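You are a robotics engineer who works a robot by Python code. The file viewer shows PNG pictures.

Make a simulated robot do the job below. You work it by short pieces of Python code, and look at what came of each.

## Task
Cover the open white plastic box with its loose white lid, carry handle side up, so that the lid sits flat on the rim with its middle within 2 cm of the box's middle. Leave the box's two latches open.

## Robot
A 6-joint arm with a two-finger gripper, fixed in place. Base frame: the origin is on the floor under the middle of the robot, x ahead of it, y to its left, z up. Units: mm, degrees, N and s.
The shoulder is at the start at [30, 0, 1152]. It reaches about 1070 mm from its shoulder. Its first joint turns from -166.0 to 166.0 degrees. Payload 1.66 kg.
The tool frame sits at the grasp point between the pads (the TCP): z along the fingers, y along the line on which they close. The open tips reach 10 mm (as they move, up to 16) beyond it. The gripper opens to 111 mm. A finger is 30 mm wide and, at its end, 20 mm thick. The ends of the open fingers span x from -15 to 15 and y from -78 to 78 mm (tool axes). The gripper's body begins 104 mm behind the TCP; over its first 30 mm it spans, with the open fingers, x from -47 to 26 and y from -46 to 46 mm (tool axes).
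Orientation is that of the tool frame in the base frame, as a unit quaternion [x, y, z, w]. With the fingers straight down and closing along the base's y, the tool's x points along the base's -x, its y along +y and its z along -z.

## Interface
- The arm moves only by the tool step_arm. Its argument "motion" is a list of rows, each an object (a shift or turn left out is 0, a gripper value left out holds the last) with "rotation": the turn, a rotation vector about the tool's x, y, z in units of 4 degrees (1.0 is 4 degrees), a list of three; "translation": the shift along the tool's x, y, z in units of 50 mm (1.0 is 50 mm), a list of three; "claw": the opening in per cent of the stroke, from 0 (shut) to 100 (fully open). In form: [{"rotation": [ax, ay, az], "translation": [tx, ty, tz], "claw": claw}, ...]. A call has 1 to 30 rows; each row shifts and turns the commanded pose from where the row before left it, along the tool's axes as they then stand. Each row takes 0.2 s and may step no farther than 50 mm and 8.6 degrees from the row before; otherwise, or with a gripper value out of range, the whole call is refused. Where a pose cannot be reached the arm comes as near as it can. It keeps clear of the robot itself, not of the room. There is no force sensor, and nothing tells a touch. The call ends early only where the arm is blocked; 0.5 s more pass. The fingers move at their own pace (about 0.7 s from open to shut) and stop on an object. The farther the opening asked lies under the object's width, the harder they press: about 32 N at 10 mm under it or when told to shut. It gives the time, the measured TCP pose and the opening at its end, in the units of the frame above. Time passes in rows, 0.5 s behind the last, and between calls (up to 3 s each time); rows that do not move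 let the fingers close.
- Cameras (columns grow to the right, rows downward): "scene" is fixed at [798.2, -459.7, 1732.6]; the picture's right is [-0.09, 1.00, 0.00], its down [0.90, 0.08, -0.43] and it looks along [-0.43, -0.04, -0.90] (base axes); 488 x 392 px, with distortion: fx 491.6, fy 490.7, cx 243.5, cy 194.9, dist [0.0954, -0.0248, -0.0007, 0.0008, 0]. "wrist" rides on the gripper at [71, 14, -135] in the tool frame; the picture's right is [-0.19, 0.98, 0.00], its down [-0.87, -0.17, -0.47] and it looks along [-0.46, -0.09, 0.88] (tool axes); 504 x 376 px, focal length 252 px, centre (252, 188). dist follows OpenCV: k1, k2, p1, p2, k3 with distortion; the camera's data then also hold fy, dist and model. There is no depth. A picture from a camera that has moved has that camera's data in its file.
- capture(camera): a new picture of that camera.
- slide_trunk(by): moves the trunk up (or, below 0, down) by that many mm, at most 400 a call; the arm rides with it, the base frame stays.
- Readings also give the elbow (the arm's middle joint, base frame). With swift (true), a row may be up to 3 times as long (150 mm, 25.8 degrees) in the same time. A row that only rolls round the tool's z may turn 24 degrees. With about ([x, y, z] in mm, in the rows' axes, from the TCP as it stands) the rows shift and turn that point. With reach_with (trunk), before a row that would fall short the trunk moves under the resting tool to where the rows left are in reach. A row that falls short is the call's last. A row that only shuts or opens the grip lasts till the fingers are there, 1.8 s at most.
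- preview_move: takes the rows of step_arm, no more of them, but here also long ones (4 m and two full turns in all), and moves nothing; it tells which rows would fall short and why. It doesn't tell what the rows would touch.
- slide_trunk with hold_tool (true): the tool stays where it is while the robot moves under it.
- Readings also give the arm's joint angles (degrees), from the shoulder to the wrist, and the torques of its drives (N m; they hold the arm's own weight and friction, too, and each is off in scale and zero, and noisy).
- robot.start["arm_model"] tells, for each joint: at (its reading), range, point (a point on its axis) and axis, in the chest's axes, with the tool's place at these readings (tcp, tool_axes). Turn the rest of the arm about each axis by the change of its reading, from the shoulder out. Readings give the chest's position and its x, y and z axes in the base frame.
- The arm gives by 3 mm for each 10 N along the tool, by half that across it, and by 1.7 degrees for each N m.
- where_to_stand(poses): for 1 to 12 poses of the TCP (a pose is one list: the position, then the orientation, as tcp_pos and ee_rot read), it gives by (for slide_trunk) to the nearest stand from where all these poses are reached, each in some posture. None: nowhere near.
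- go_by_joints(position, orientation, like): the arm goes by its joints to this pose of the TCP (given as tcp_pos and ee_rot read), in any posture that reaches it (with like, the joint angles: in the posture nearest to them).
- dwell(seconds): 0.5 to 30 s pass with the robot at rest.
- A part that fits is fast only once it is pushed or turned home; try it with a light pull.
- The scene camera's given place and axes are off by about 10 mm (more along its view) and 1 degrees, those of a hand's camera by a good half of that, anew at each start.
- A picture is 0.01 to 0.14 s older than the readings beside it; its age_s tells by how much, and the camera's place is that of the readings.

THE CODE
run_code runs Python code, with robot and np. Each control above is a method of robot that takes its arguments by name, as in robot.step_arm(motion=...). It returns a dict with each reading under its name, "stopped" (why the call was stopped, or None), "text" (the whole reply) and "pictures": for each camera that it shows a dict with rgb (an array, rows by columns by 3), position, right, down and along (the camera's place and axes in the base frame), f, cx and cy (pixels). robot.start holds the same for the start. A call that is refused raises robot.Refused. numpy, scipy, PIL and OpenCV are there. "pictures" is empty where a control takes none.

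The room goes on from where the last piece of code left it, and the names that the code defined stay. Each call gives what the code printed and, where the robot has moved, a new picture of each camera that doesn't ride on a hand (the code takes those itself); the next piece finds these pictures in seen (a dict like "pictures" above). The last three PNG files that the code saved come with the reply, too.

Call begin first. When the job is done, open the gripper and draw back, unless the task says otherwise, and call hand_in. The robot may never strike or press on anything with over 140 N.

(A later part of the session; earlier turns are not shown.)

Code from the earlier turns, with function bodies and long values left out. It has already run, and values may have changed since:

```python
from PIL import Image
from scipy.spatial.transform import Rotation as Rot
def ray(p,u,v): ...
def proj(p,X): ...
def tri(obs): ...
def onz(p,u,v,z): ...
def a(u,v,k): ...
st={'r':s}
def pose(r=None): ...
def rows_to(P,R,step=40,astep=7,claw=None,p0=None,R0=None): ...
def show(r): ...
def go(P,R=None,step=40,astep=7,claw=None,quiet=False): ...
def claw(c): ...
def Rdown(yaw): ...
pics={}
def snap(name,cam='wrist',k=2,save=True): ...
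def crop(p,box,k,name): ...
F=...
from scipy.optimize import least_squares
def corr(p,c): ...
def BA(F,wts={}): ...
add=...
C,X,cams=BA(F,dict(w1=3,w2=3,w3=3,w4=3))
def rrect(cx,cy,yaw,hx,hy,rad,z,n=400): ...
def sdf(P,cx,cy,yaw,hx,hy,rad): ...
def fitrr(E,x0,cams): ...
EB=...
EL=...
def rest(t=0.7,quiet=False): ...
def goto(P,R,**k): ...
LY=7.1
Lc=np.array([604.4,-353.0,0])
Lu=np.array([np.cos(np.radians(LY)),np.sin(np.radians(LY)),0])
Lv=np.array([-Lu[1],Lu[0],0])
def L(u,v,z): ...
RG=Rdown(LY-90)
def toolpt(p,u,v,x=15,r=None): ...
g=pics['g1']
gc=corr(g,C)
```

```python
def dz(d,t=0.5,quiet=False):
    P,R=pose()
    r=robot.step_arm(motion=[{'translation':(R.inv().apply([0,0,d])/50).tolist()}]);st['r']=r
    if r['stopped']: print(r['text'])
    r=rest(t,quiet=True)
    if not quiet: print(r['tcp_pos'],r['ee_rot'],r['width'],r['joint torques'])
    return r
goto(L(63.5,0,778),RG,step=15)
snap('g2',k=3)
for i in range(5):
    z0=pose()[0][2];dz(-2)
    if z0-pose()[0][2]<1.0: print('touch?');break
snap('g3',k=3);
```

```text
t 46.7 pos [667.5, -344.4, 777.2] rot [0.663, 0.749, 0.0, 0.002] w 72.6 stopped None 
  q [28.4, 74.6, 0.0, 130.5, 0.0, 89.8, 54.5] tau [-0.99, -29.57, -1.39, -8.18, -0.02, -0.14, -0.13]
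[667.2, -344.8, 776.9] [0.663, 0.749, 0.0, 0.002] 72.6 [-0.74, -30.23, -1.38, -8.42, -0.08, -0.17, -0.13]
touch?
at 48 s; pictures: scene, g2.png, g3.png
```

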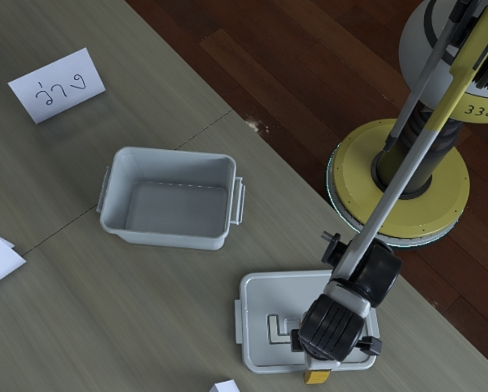

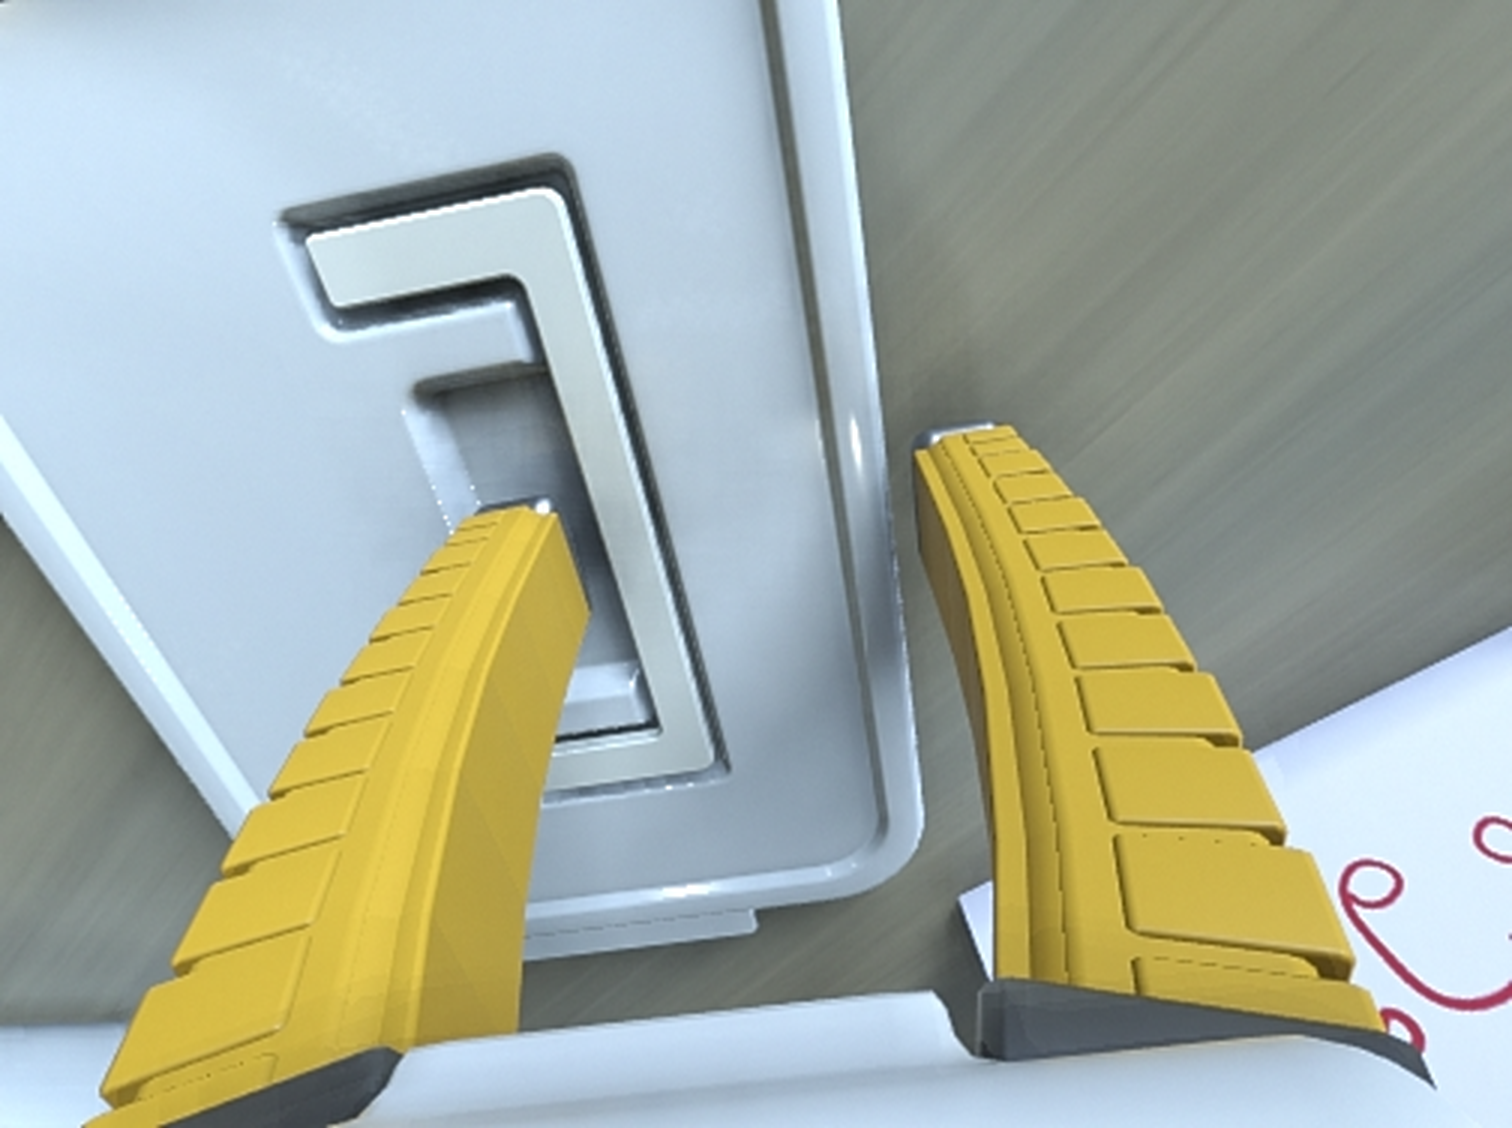

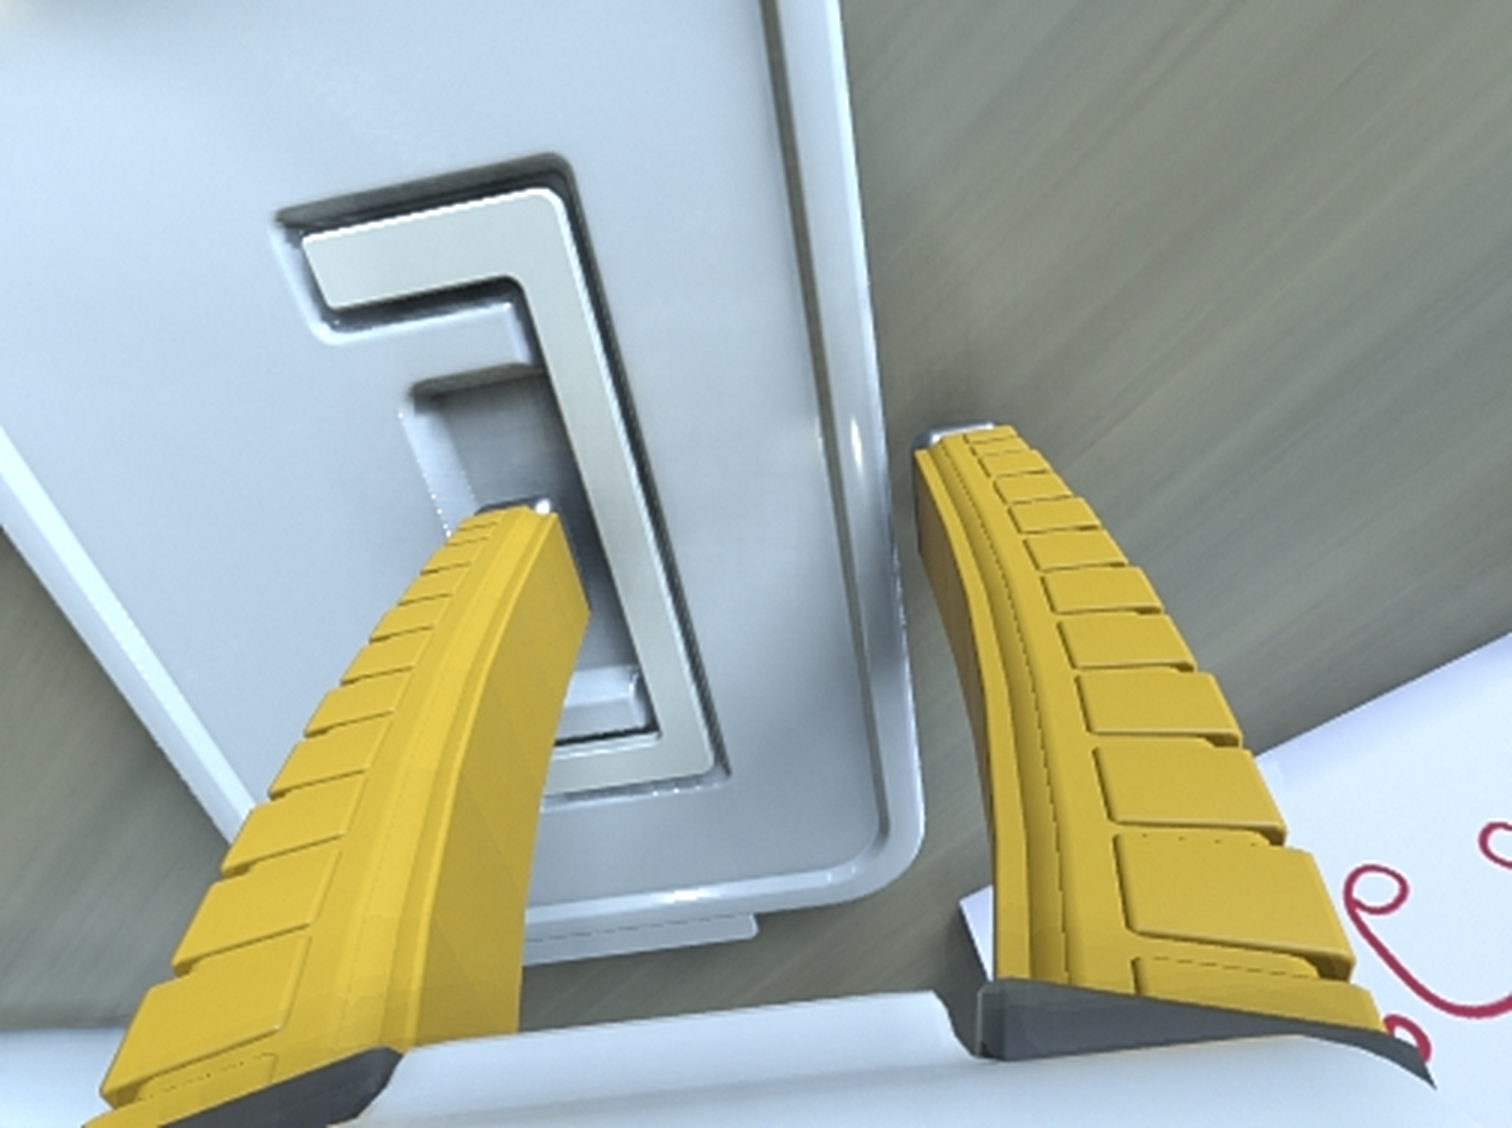

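```python
zc=776.0
for i in range(7):
    r=dz(-2,quiet=True);zc-=2
    print(zc,r['tcp_pos'],r['ee_rot'],r['width'],r['joint torques'])
    if r['tcp_pos'][2]-zc>2.0 or r['joint torques'][1]>-26.5: print('touch');break
snap('g4',k=3);
```

```text
774.0 [668.2, -344.7, 774.0] [0.663, 0.749, 0.0, 0.002] 72.6 [-1.28, -30.34, -1.49, -8.3, -0.01, -0.1, -0.19]
772.0 [668.5, -342.8, 770.7] [0.663, 0.749, 0.0, 0.002] 72.6 [-1.02, -30.15, -1.51, -8.09, -0.05, -0.12, -0.14]
770.0 [668.1, -344.6, 770.4] [0.663, 0.749, 0.0, 0.002] 72.6 [-0.59, -29.92, -1.55, -8.11, -0.05, -0.11, -0.13]
768.0 [667.1, -344.4, 768.6] [0.662, 0.75, 0.0, 0.0] 72.6 [-1.83, -28.84, -1.39, -7.22, 0.0, 0.0, -0.13]
766.0 [666.1, -344.9, 768.1] [0.662, 0.75, -0.003, -0.001] 72.6 [-1.63, -27.48, -1.13, -6.79, 0.16, -0.11, -0.07]
touch
at 52 s; pictures: scene, g4.png
```

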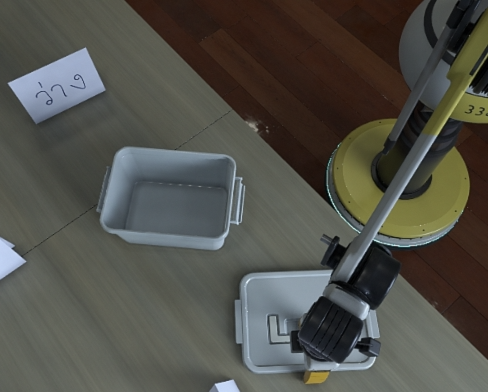

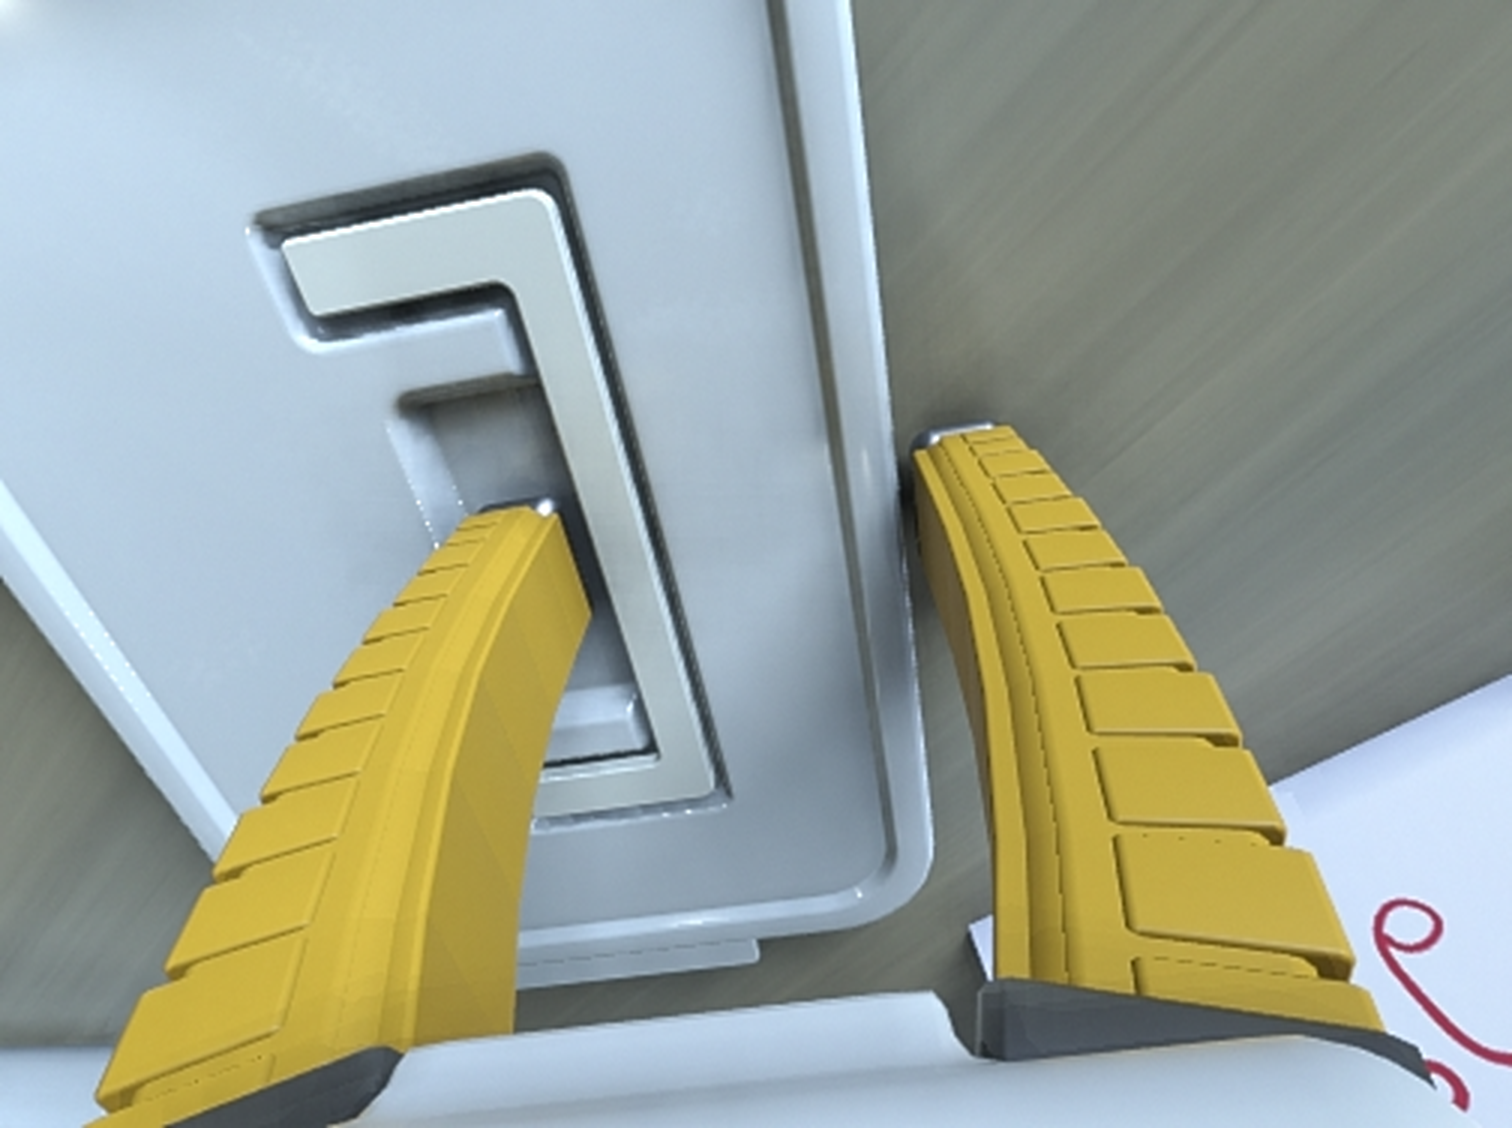

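```python
dz(1.5)
claw(45);rest()
snap('g5',k=3)
dz(4);dz(6);dz(8)
snap('g6',k=3);
```

```text
[667.1, -343.8, 767.8] [0.663, 0.749, -0.001, 0.0] 72.6 [-1.26, -28.68, -1.74, -7.23, 0.15, -0.05, -0.07]
t 54.5 pos [666.7, -343.6, 770.4] rot [0.662, 0.75, -0.005, -0.004] w 57.5 stopped None 
  q [28.2, 76.0, 0.0, 130.5, -0.5, 90.6, 54.6] tau [-1.13, -27.56, -1.77, -7.2, -0.08, -1.16, -0.09]
t 55.2 pos [666.8, -343.6, 770.4] rot [0.662, 0.75, -0.006, -0.004] w 57.5 stopped None 
  q [28.2, 76.0, 0.0, 130.5, -0.5, 90.6, 54.7] tau [-1.13, -27.33, -1.32, -7.35, 0.1, -1.09, -0.06]
[667.6, -343.7, 771.9] [0.662, 0.749, -0.001, -0.001] 58.1 [-1.37, -29.82, -1.48, -7.58, -0.03, -0.51, -0.11]
[666.6, -345.6, 775.6] [0.662, 0.749, -0.001, 0.0] 57.0 [-0.9, -29.84, -1.48, -7.82, 0.01, -0.28, -0.18]
[667.9, -342.8, 782.5] [0.661, 0.75, 0.002, 0.0] 64.5 [-1.38, -29.56, -1.59, -8.6, 0.03, -0.03, -0.13]
at 60 s; pictures: scene, g5.png, g6.png
```

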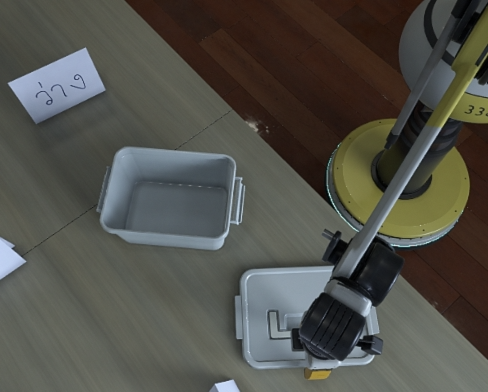

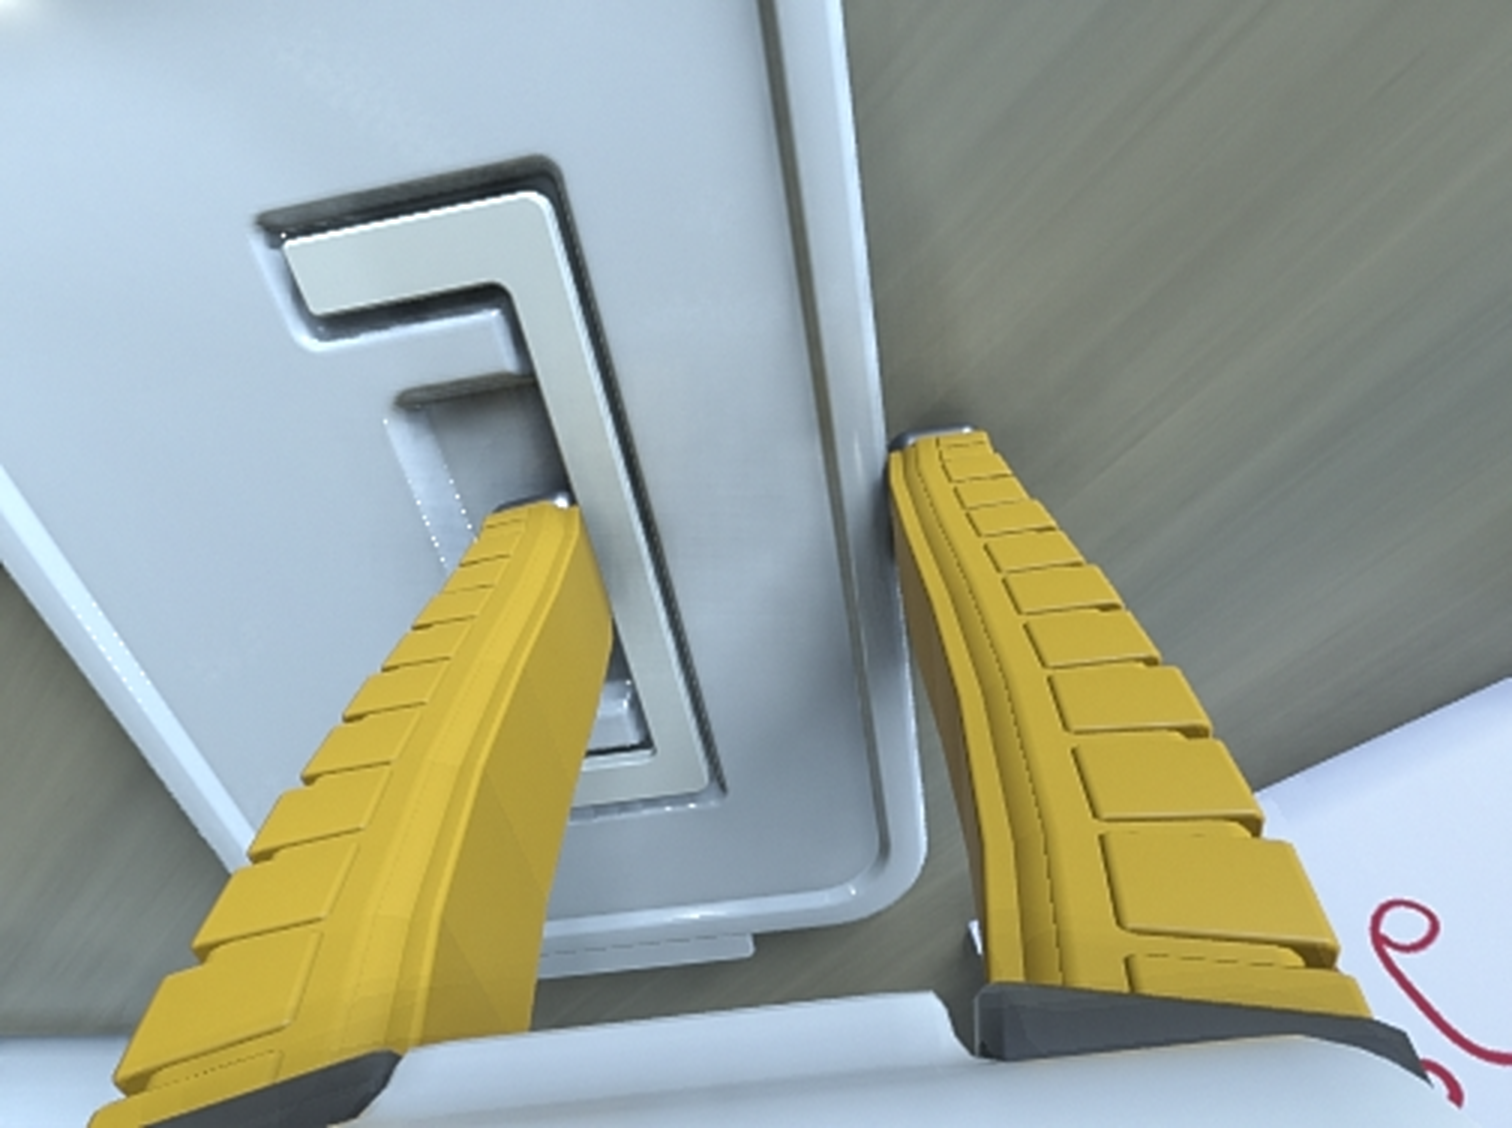

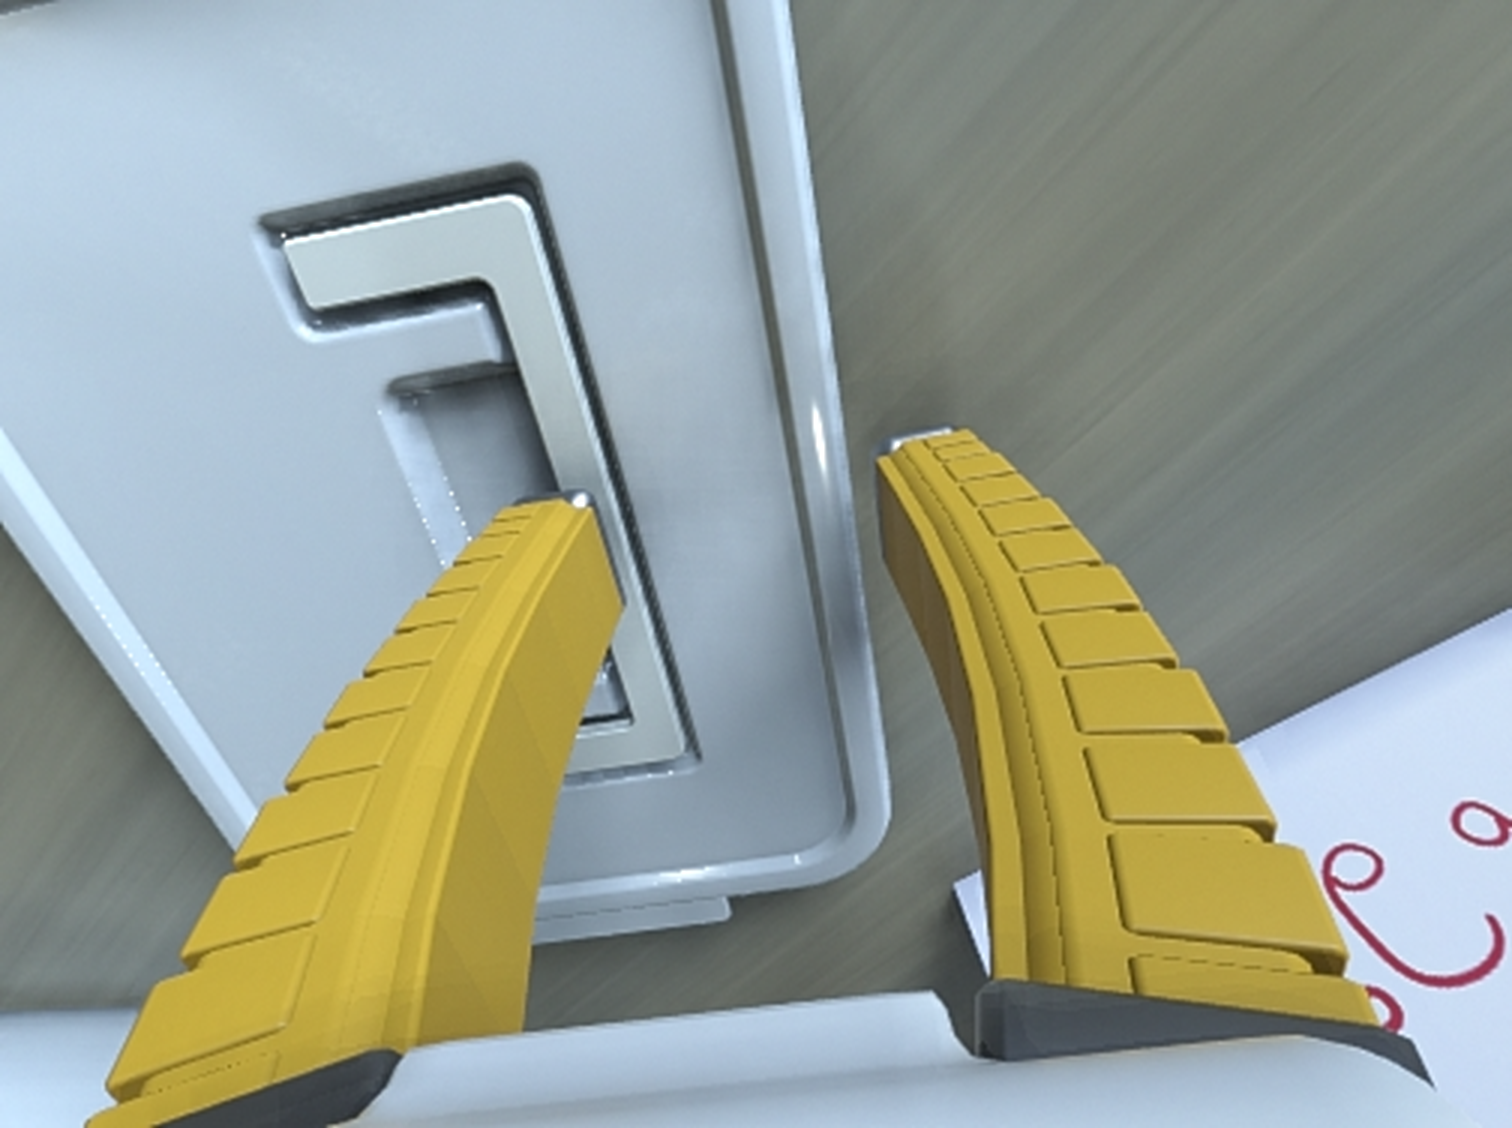

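```python
rest();rest()
snap('g7',k=3,save=False)
ims=[Image.fromarray(pics[k]['rgb']).crop((120,120,380,300)).resize((780,540),Image.BICUBIC) for k in ['g4','g5','g6','g7']]
W=Image.new('RGB',(1560,1080))
for i,im in enumerate(ims): W.paste(im,((i%2)*780,(i//2)*540))
W.save('cmp.png')
```

```text
t 60.2 pos [667.8, -342.8, 782.5] rot [0.661, 0.75, 0.002, 0.0] w 50.1 stopped None 
  q [28.4, 73.9, 0.0, 130.2, 0.2, 89.9, 54.4] tau [-1.25, -30.13, -1.66, -8.1, -0.03, -0.1, -0.13]
t 60.9 pos [667.8, -342.8, 782.5] rot [0.661, 0.75, 0.002, 0.0] w 50.1 stopped None 
  q [28.4, 73.9, 0.0, 130.2, 0.2, 89.9, 54.4] tau [-1.53, -30.09, -1.24, -8.16, -0.05, -0.15, -0.11]
at 61 s; pictures: scene, cmp.png
```

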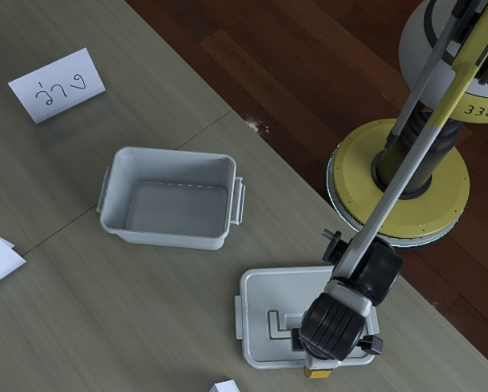

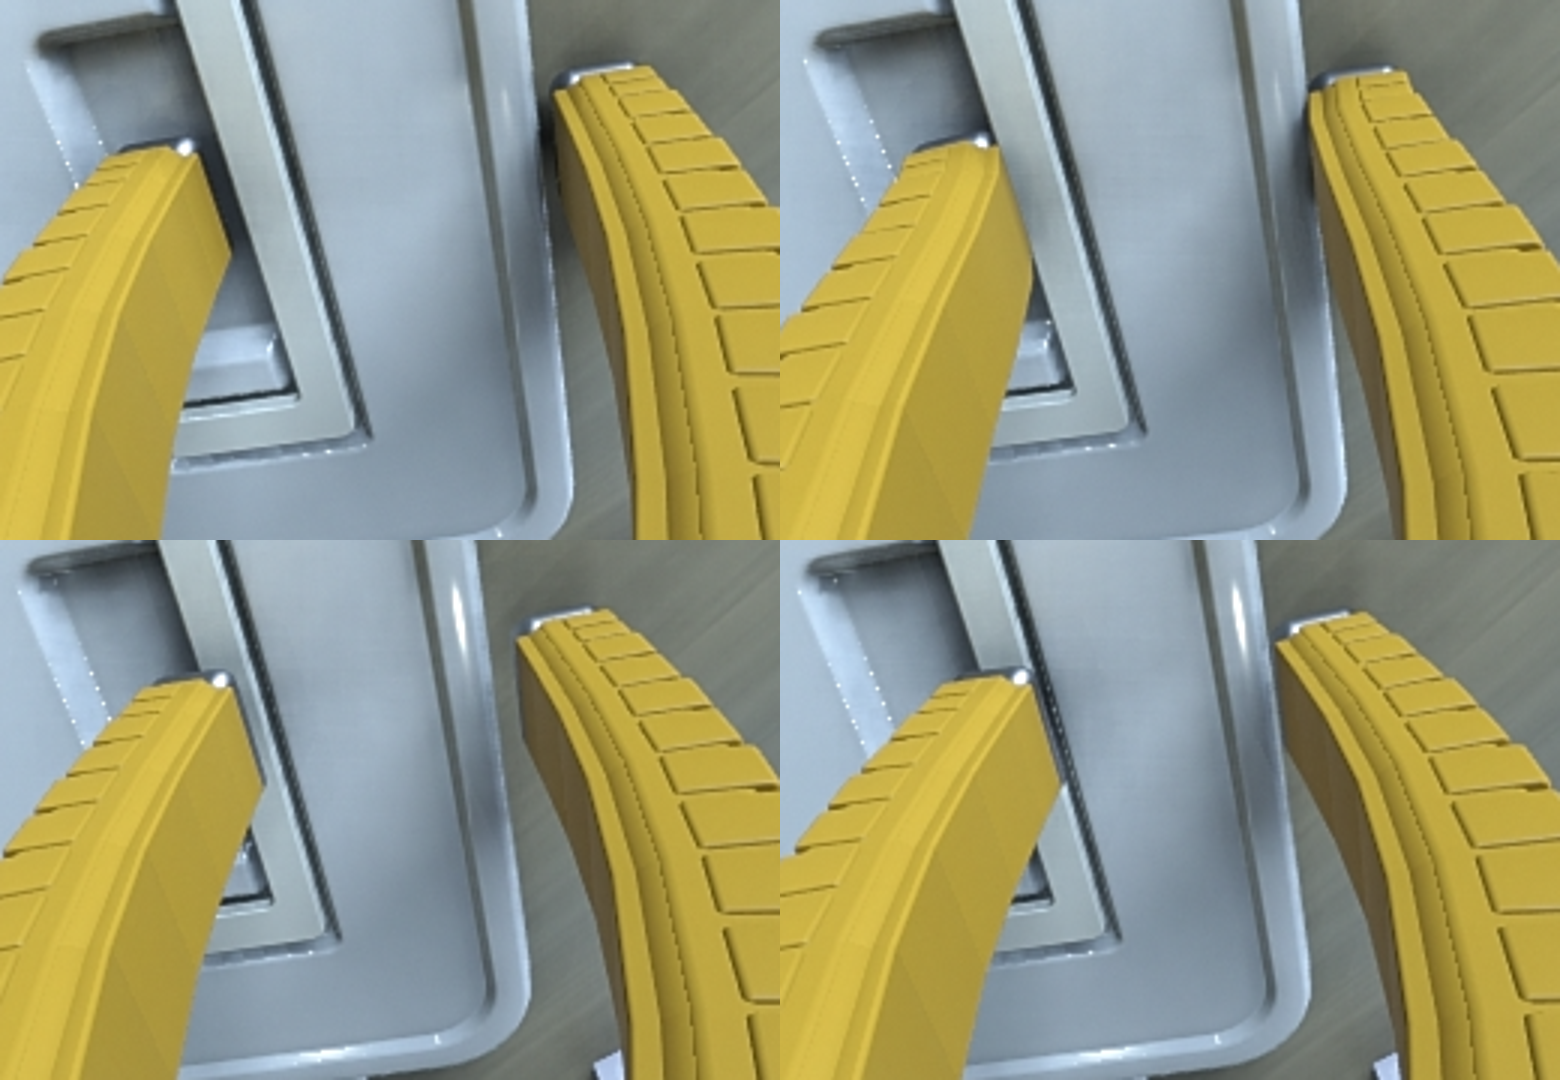

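```python
claw(66);rest(quiet=True)
go(L(57,0,800),RG,step=15,quiet=True);rest()
snap('h1',k=3)
```

```text
t 61.7 pos [667.8, -342.8, 782.5] rot [0.661, 0.75, 0.002, 0.0] w 73.5 stopped None 
  q [28.4, 73.9, 0.0, 130.2, 0.2, 89.9, 54.4] tau [-1.16, -29.89, -1.26, -8.65, -0.06, -0.1, -0.19]
t 64.0 pos [660.9, -346.8, 801.6] rot [0.661, 0.75, -0.001, -0.002] w 73.5 stopped None 
  q [28.9, 71.4, 0.0, 129.6, -0.1, 90.3, 53.9] tau [-1.09, -29.23, -1.67, -8.44, -0.02, -0.13, -0.14]
at 64 s; pictures: scene, h1.png
```

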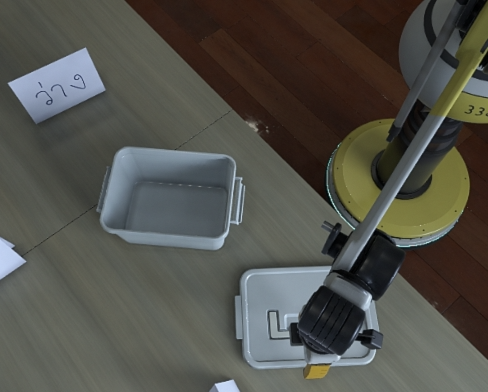

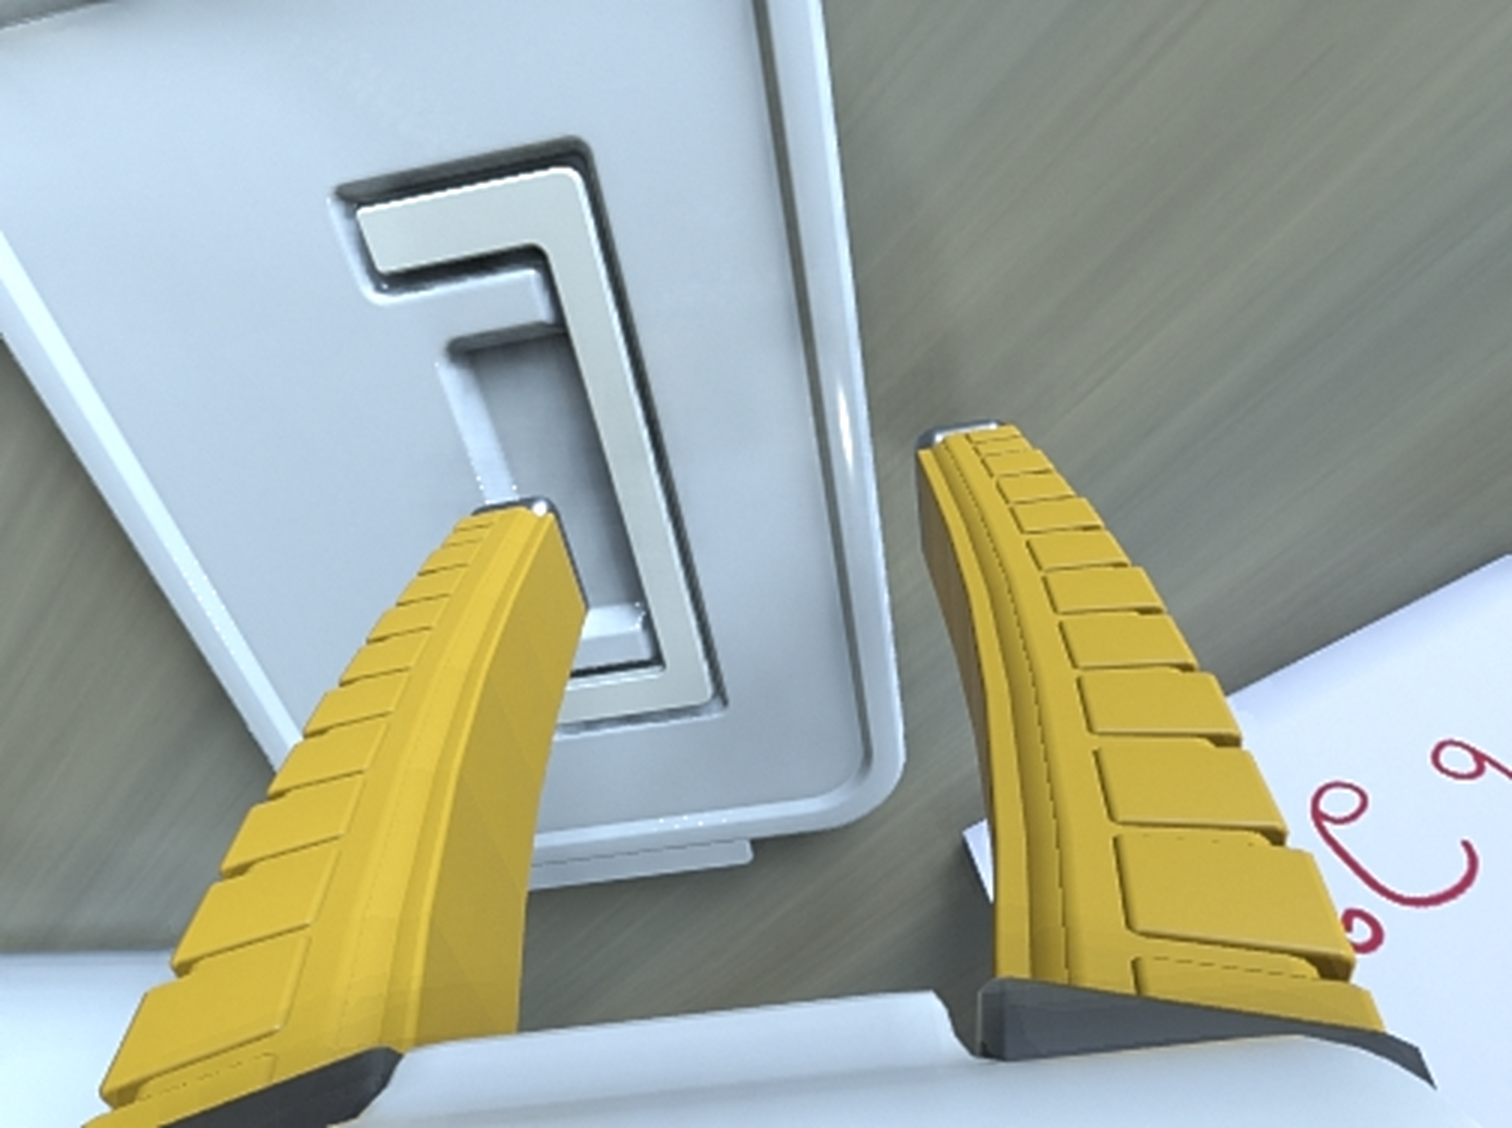

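```python
def locate(p,pts,z=755.6):
    ref=dict(hA=(-6.8,-71.4),hB=(-6.8,71.4),hC=(42.2,-71.4),hD=(42.2,71.4),hCi=(31.2,-57.6),hDi=(31.2,57.6))
    pc=corr(p,C)
    A=np.array([ref[n] for n in pts]);B=np.array([onz(pc,*a(*uv,3),z)[:2] for uv in pts.values()])
    A0=A-A.mean(0);B0=B-B.mean(0)
    th=np.arctan2((A0[:,0]*B0[:,1]-A0[:,1]*B0[:,0]).sum(),(A0*B0).sum())
    Rm=np.array([[np.cos(th),-np.sin(th)],[np.sin(th),np.cos(th)]])
    return B.mean(0)-Rm@A.mean(0),np.degrees(th)
print(locate(pics['g1'],dict(hDi=(552,251),hCi=(672,674),hD=(580,173),hC=(715,704),hB=(359,216))))
c,th=locate(pics['h1'],dict(hDi=(548,243),hCi=(667,668),hD=(576,166),hC=(711,698),hB=(356,209)));print(c,th)
def setL(c,th):
    global Lc,Lu,Lv,LY,RG
    LY=th;Lc=np.r_[c,0];Lu=np.array([np.cos(np.radians(LY)),np.sin(np.radians(LY)),0]);Lv=np.array([-Lu[1],Lu[0],0]);RG=Rdown(LY-90)
setL(c,th)
def sheet(names,fn,box=(120,110,380,290),k=3,cols=2):
    w,h=(box[2]-box[0])*k,(box[3]-box[1])*k
    W=Image.new('RGB',(w*cols,h*((len(names)+cols-1)//cols)))
    for i,n in enumerate(names): W.paste(Image.fromarray(pics[n]['rgb']).crop(box).resize((w,h),Image.BICUBIC),((i%cols)*w,(i//cols)*h))
    W.save(fn+'.png')
go(L(64.5,0,775),RG,step=15,quiet=True);rest()
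go(L(64.5,0,768),RG,step=15,quiet=True);rest()
snap('t0',save=False)
claw(55);rest();snap('t1',save=False)
for i in range(4):
    dz(3);snap('t%d'%(i+2),save=False)
sheet(['t%d'%i for i in range(6)],'cmp')
```

```text
(array([ 602.84720931, -353.83646937]), np.float64(6.993403223875194))
[ 595.59388049 -352.3163347 ] 7.014850154239287
t 65.5 pos [659.9, -347.0, 774.6] rot [0.662, 0.75, 0.002, 0.001] w 73.5 stopped None 
  q [28.9, 74.1, 0.0, 131.7, 0.2, 89.8, 53.9] tau [-1.6, -29.87, -1.29, -8.09, -0.05, -0.13, -0.18]
t 66.8 pos [658.2, -343.5, 769.2] rot [0.664, 0.748, -0.002, 0.001] w 73.5 stopped None 
  q [28.6, 74.6, 0.0, 132.4, -0.2, 89.9, 54.6] tau [-1.18, -29.1, -1.45, -7.99, -0.02, -0.09, -0.11]
t 67.4 pos [658.2, -343.5, 769.5] rot [0.664, 0.748, -0.002, 0.001] w 63.5 stopped None 
  q [28.6, 74.6, 0.0, 132.4, -0.3, 89.9, 54.6] tau [-1.58, -28.59, -1.38, -7.69, 0.04, 0.15, -0.14]
t 68.1 pos [658.2, -343.5, 769.5] rot [0.664, 0.748, -0.002, 0.001] w 63.5 stopped None 
  q [28.6, 74.6, 0.0, 132.3, -0.3, 90.0, 54.6] tau [-1.24, -29.13, -1.35, -7.6, 0.02, 0.04, -0.1]
[658.7, -343.1, 772.6] [0.664, 0.748, -0.001, 0.002] 63.4 [-0.83, -30.02, -1.44, -8.51, -0.1, -0.13, -0.14]
[657.3, -342.7, 775.4] [0.664, 0.748, -0.001, 0.002] 63.4 [-1.27, -29.84, -1.29, -8.22, -0.14, -0.1, -0.19]
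[657.7, -343.1, 777.7] [0.664, 0.748, -0.001, 0.002] 63.4 [-1.23, -29.99, -1.21, -8.39, -0.16, -0.02, -0.09]
[658.7, -343.9, 781.3] [0.664, 0.748, -0.001, 0.002] 63.4 [-1.18, -29.61, -0.99, -8.51, -0.09, -0.03, -0.13]
at 72 s; pictures: scene, cmp.png
```

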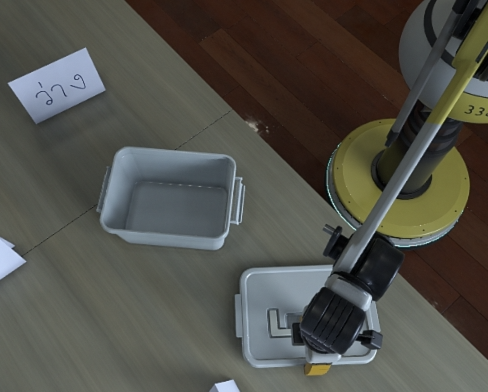

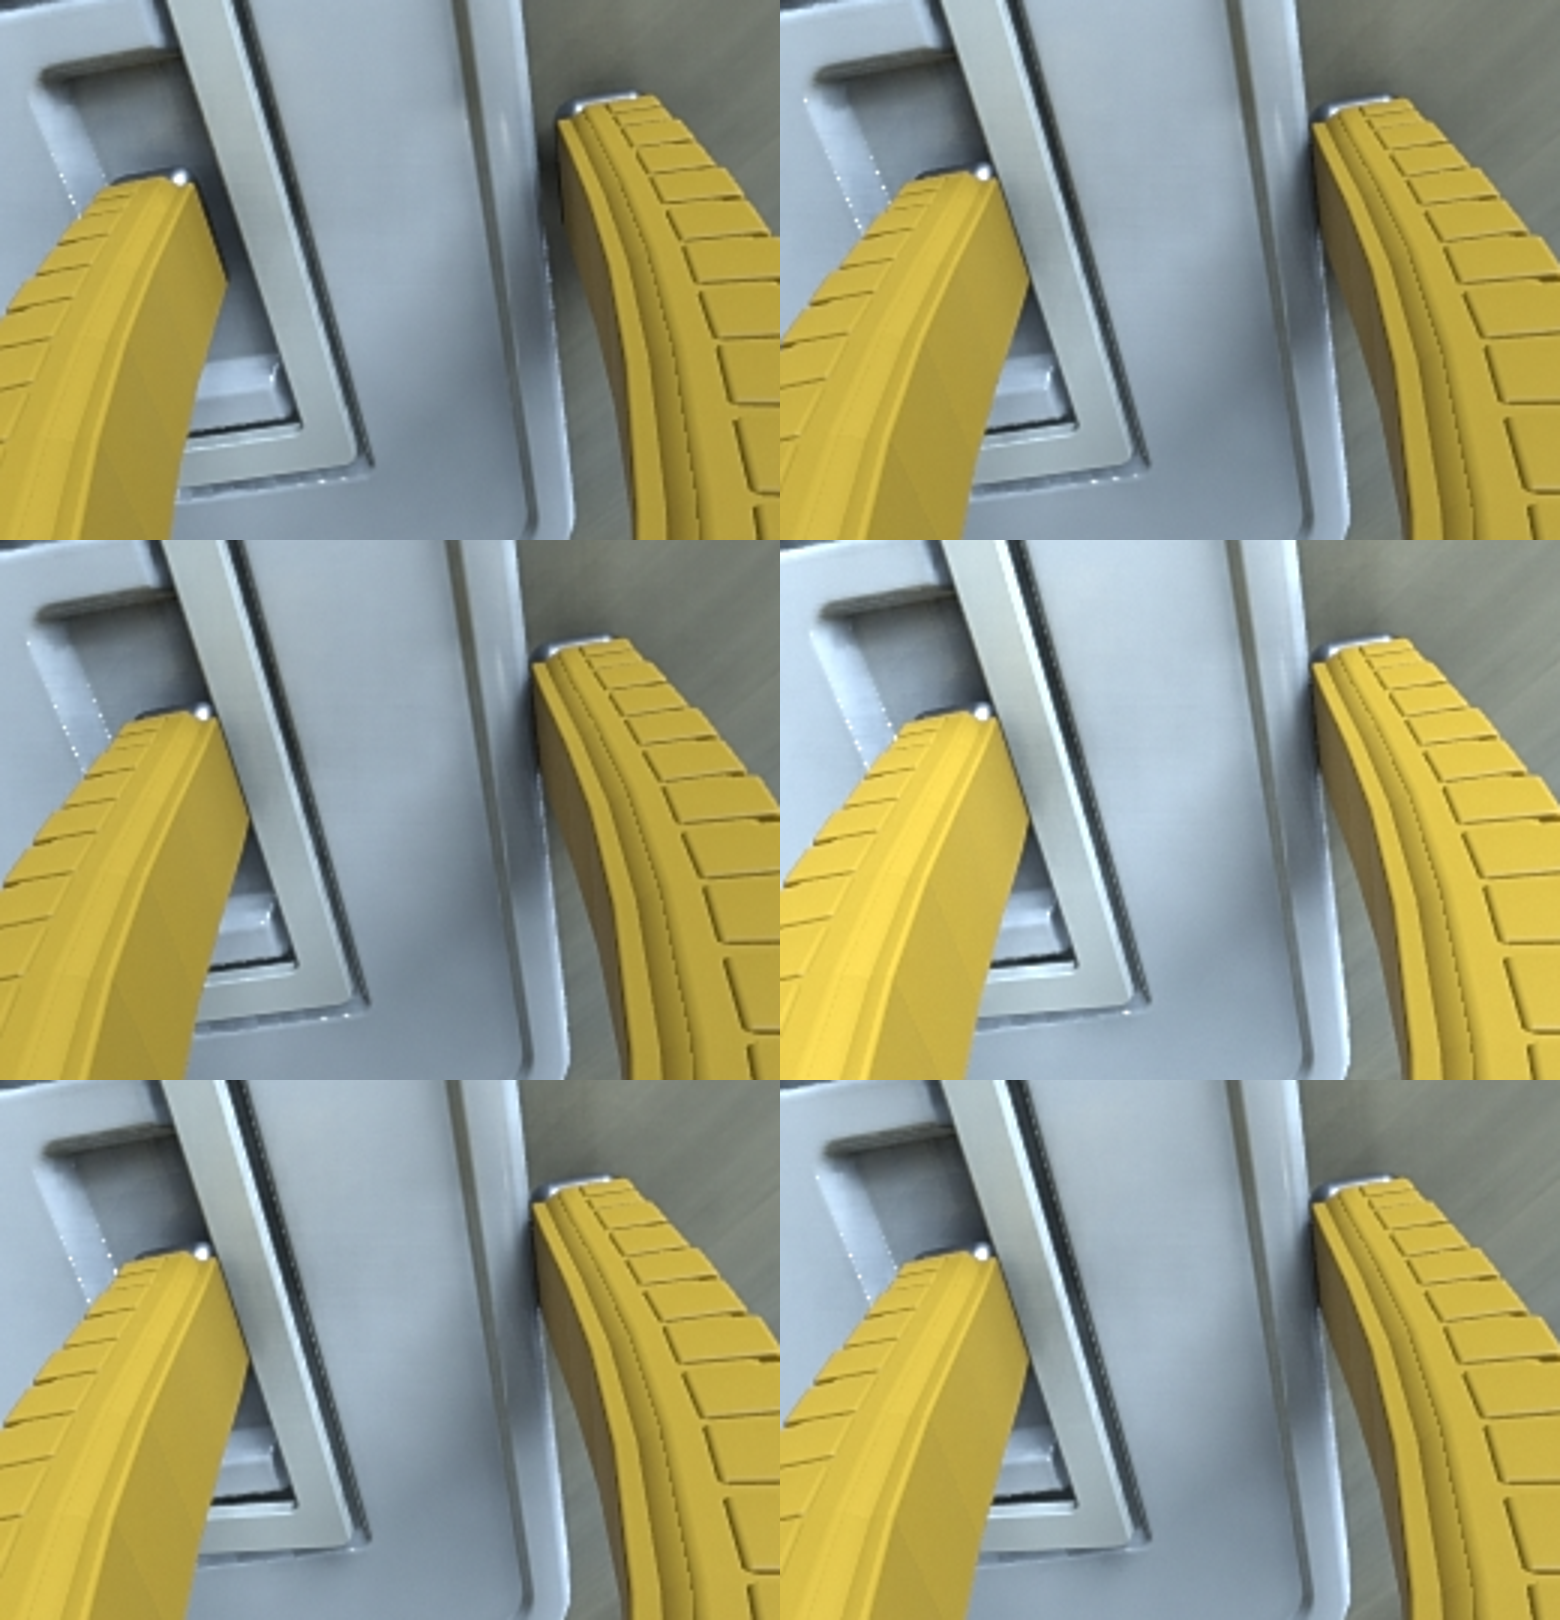

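```python
snap('t5',k=2)
for i in range(3):
    dz(4);snap('t%d'%(i+6),save=False)
sheet(['t1','t5','t7','t8'],'cmp',box=(0,0,390,340),k=2)
crop(robot.capture(camera='scene')['pictures']['scene'],(220,230,420,392),6,'sc')
```

```text
[658.8, -342.6, 784.4] [0.664, 0.748, -0.001, 0.002] 63.4 [-1.04, -29.47, -1.56, -7.47, -0.04, -0.05, -0.11]
[658.6, -343.5, 789.2] [0.664, 0.748, -0.001, 0.001] 78.7 [-1.04, -29.35, -0.91, -8.29, -0.02, -0.2, -0.08]
[659.2, -342.2, 793.8] [0.664, 0.748, -0.001, 0.001] 60.7 [-1.17, -29.27, -1.14, -8.26, -0.04, -0.13, -0.11]
at 76 s; pictures: scene, t5.png, cmp.png, sc.png
```

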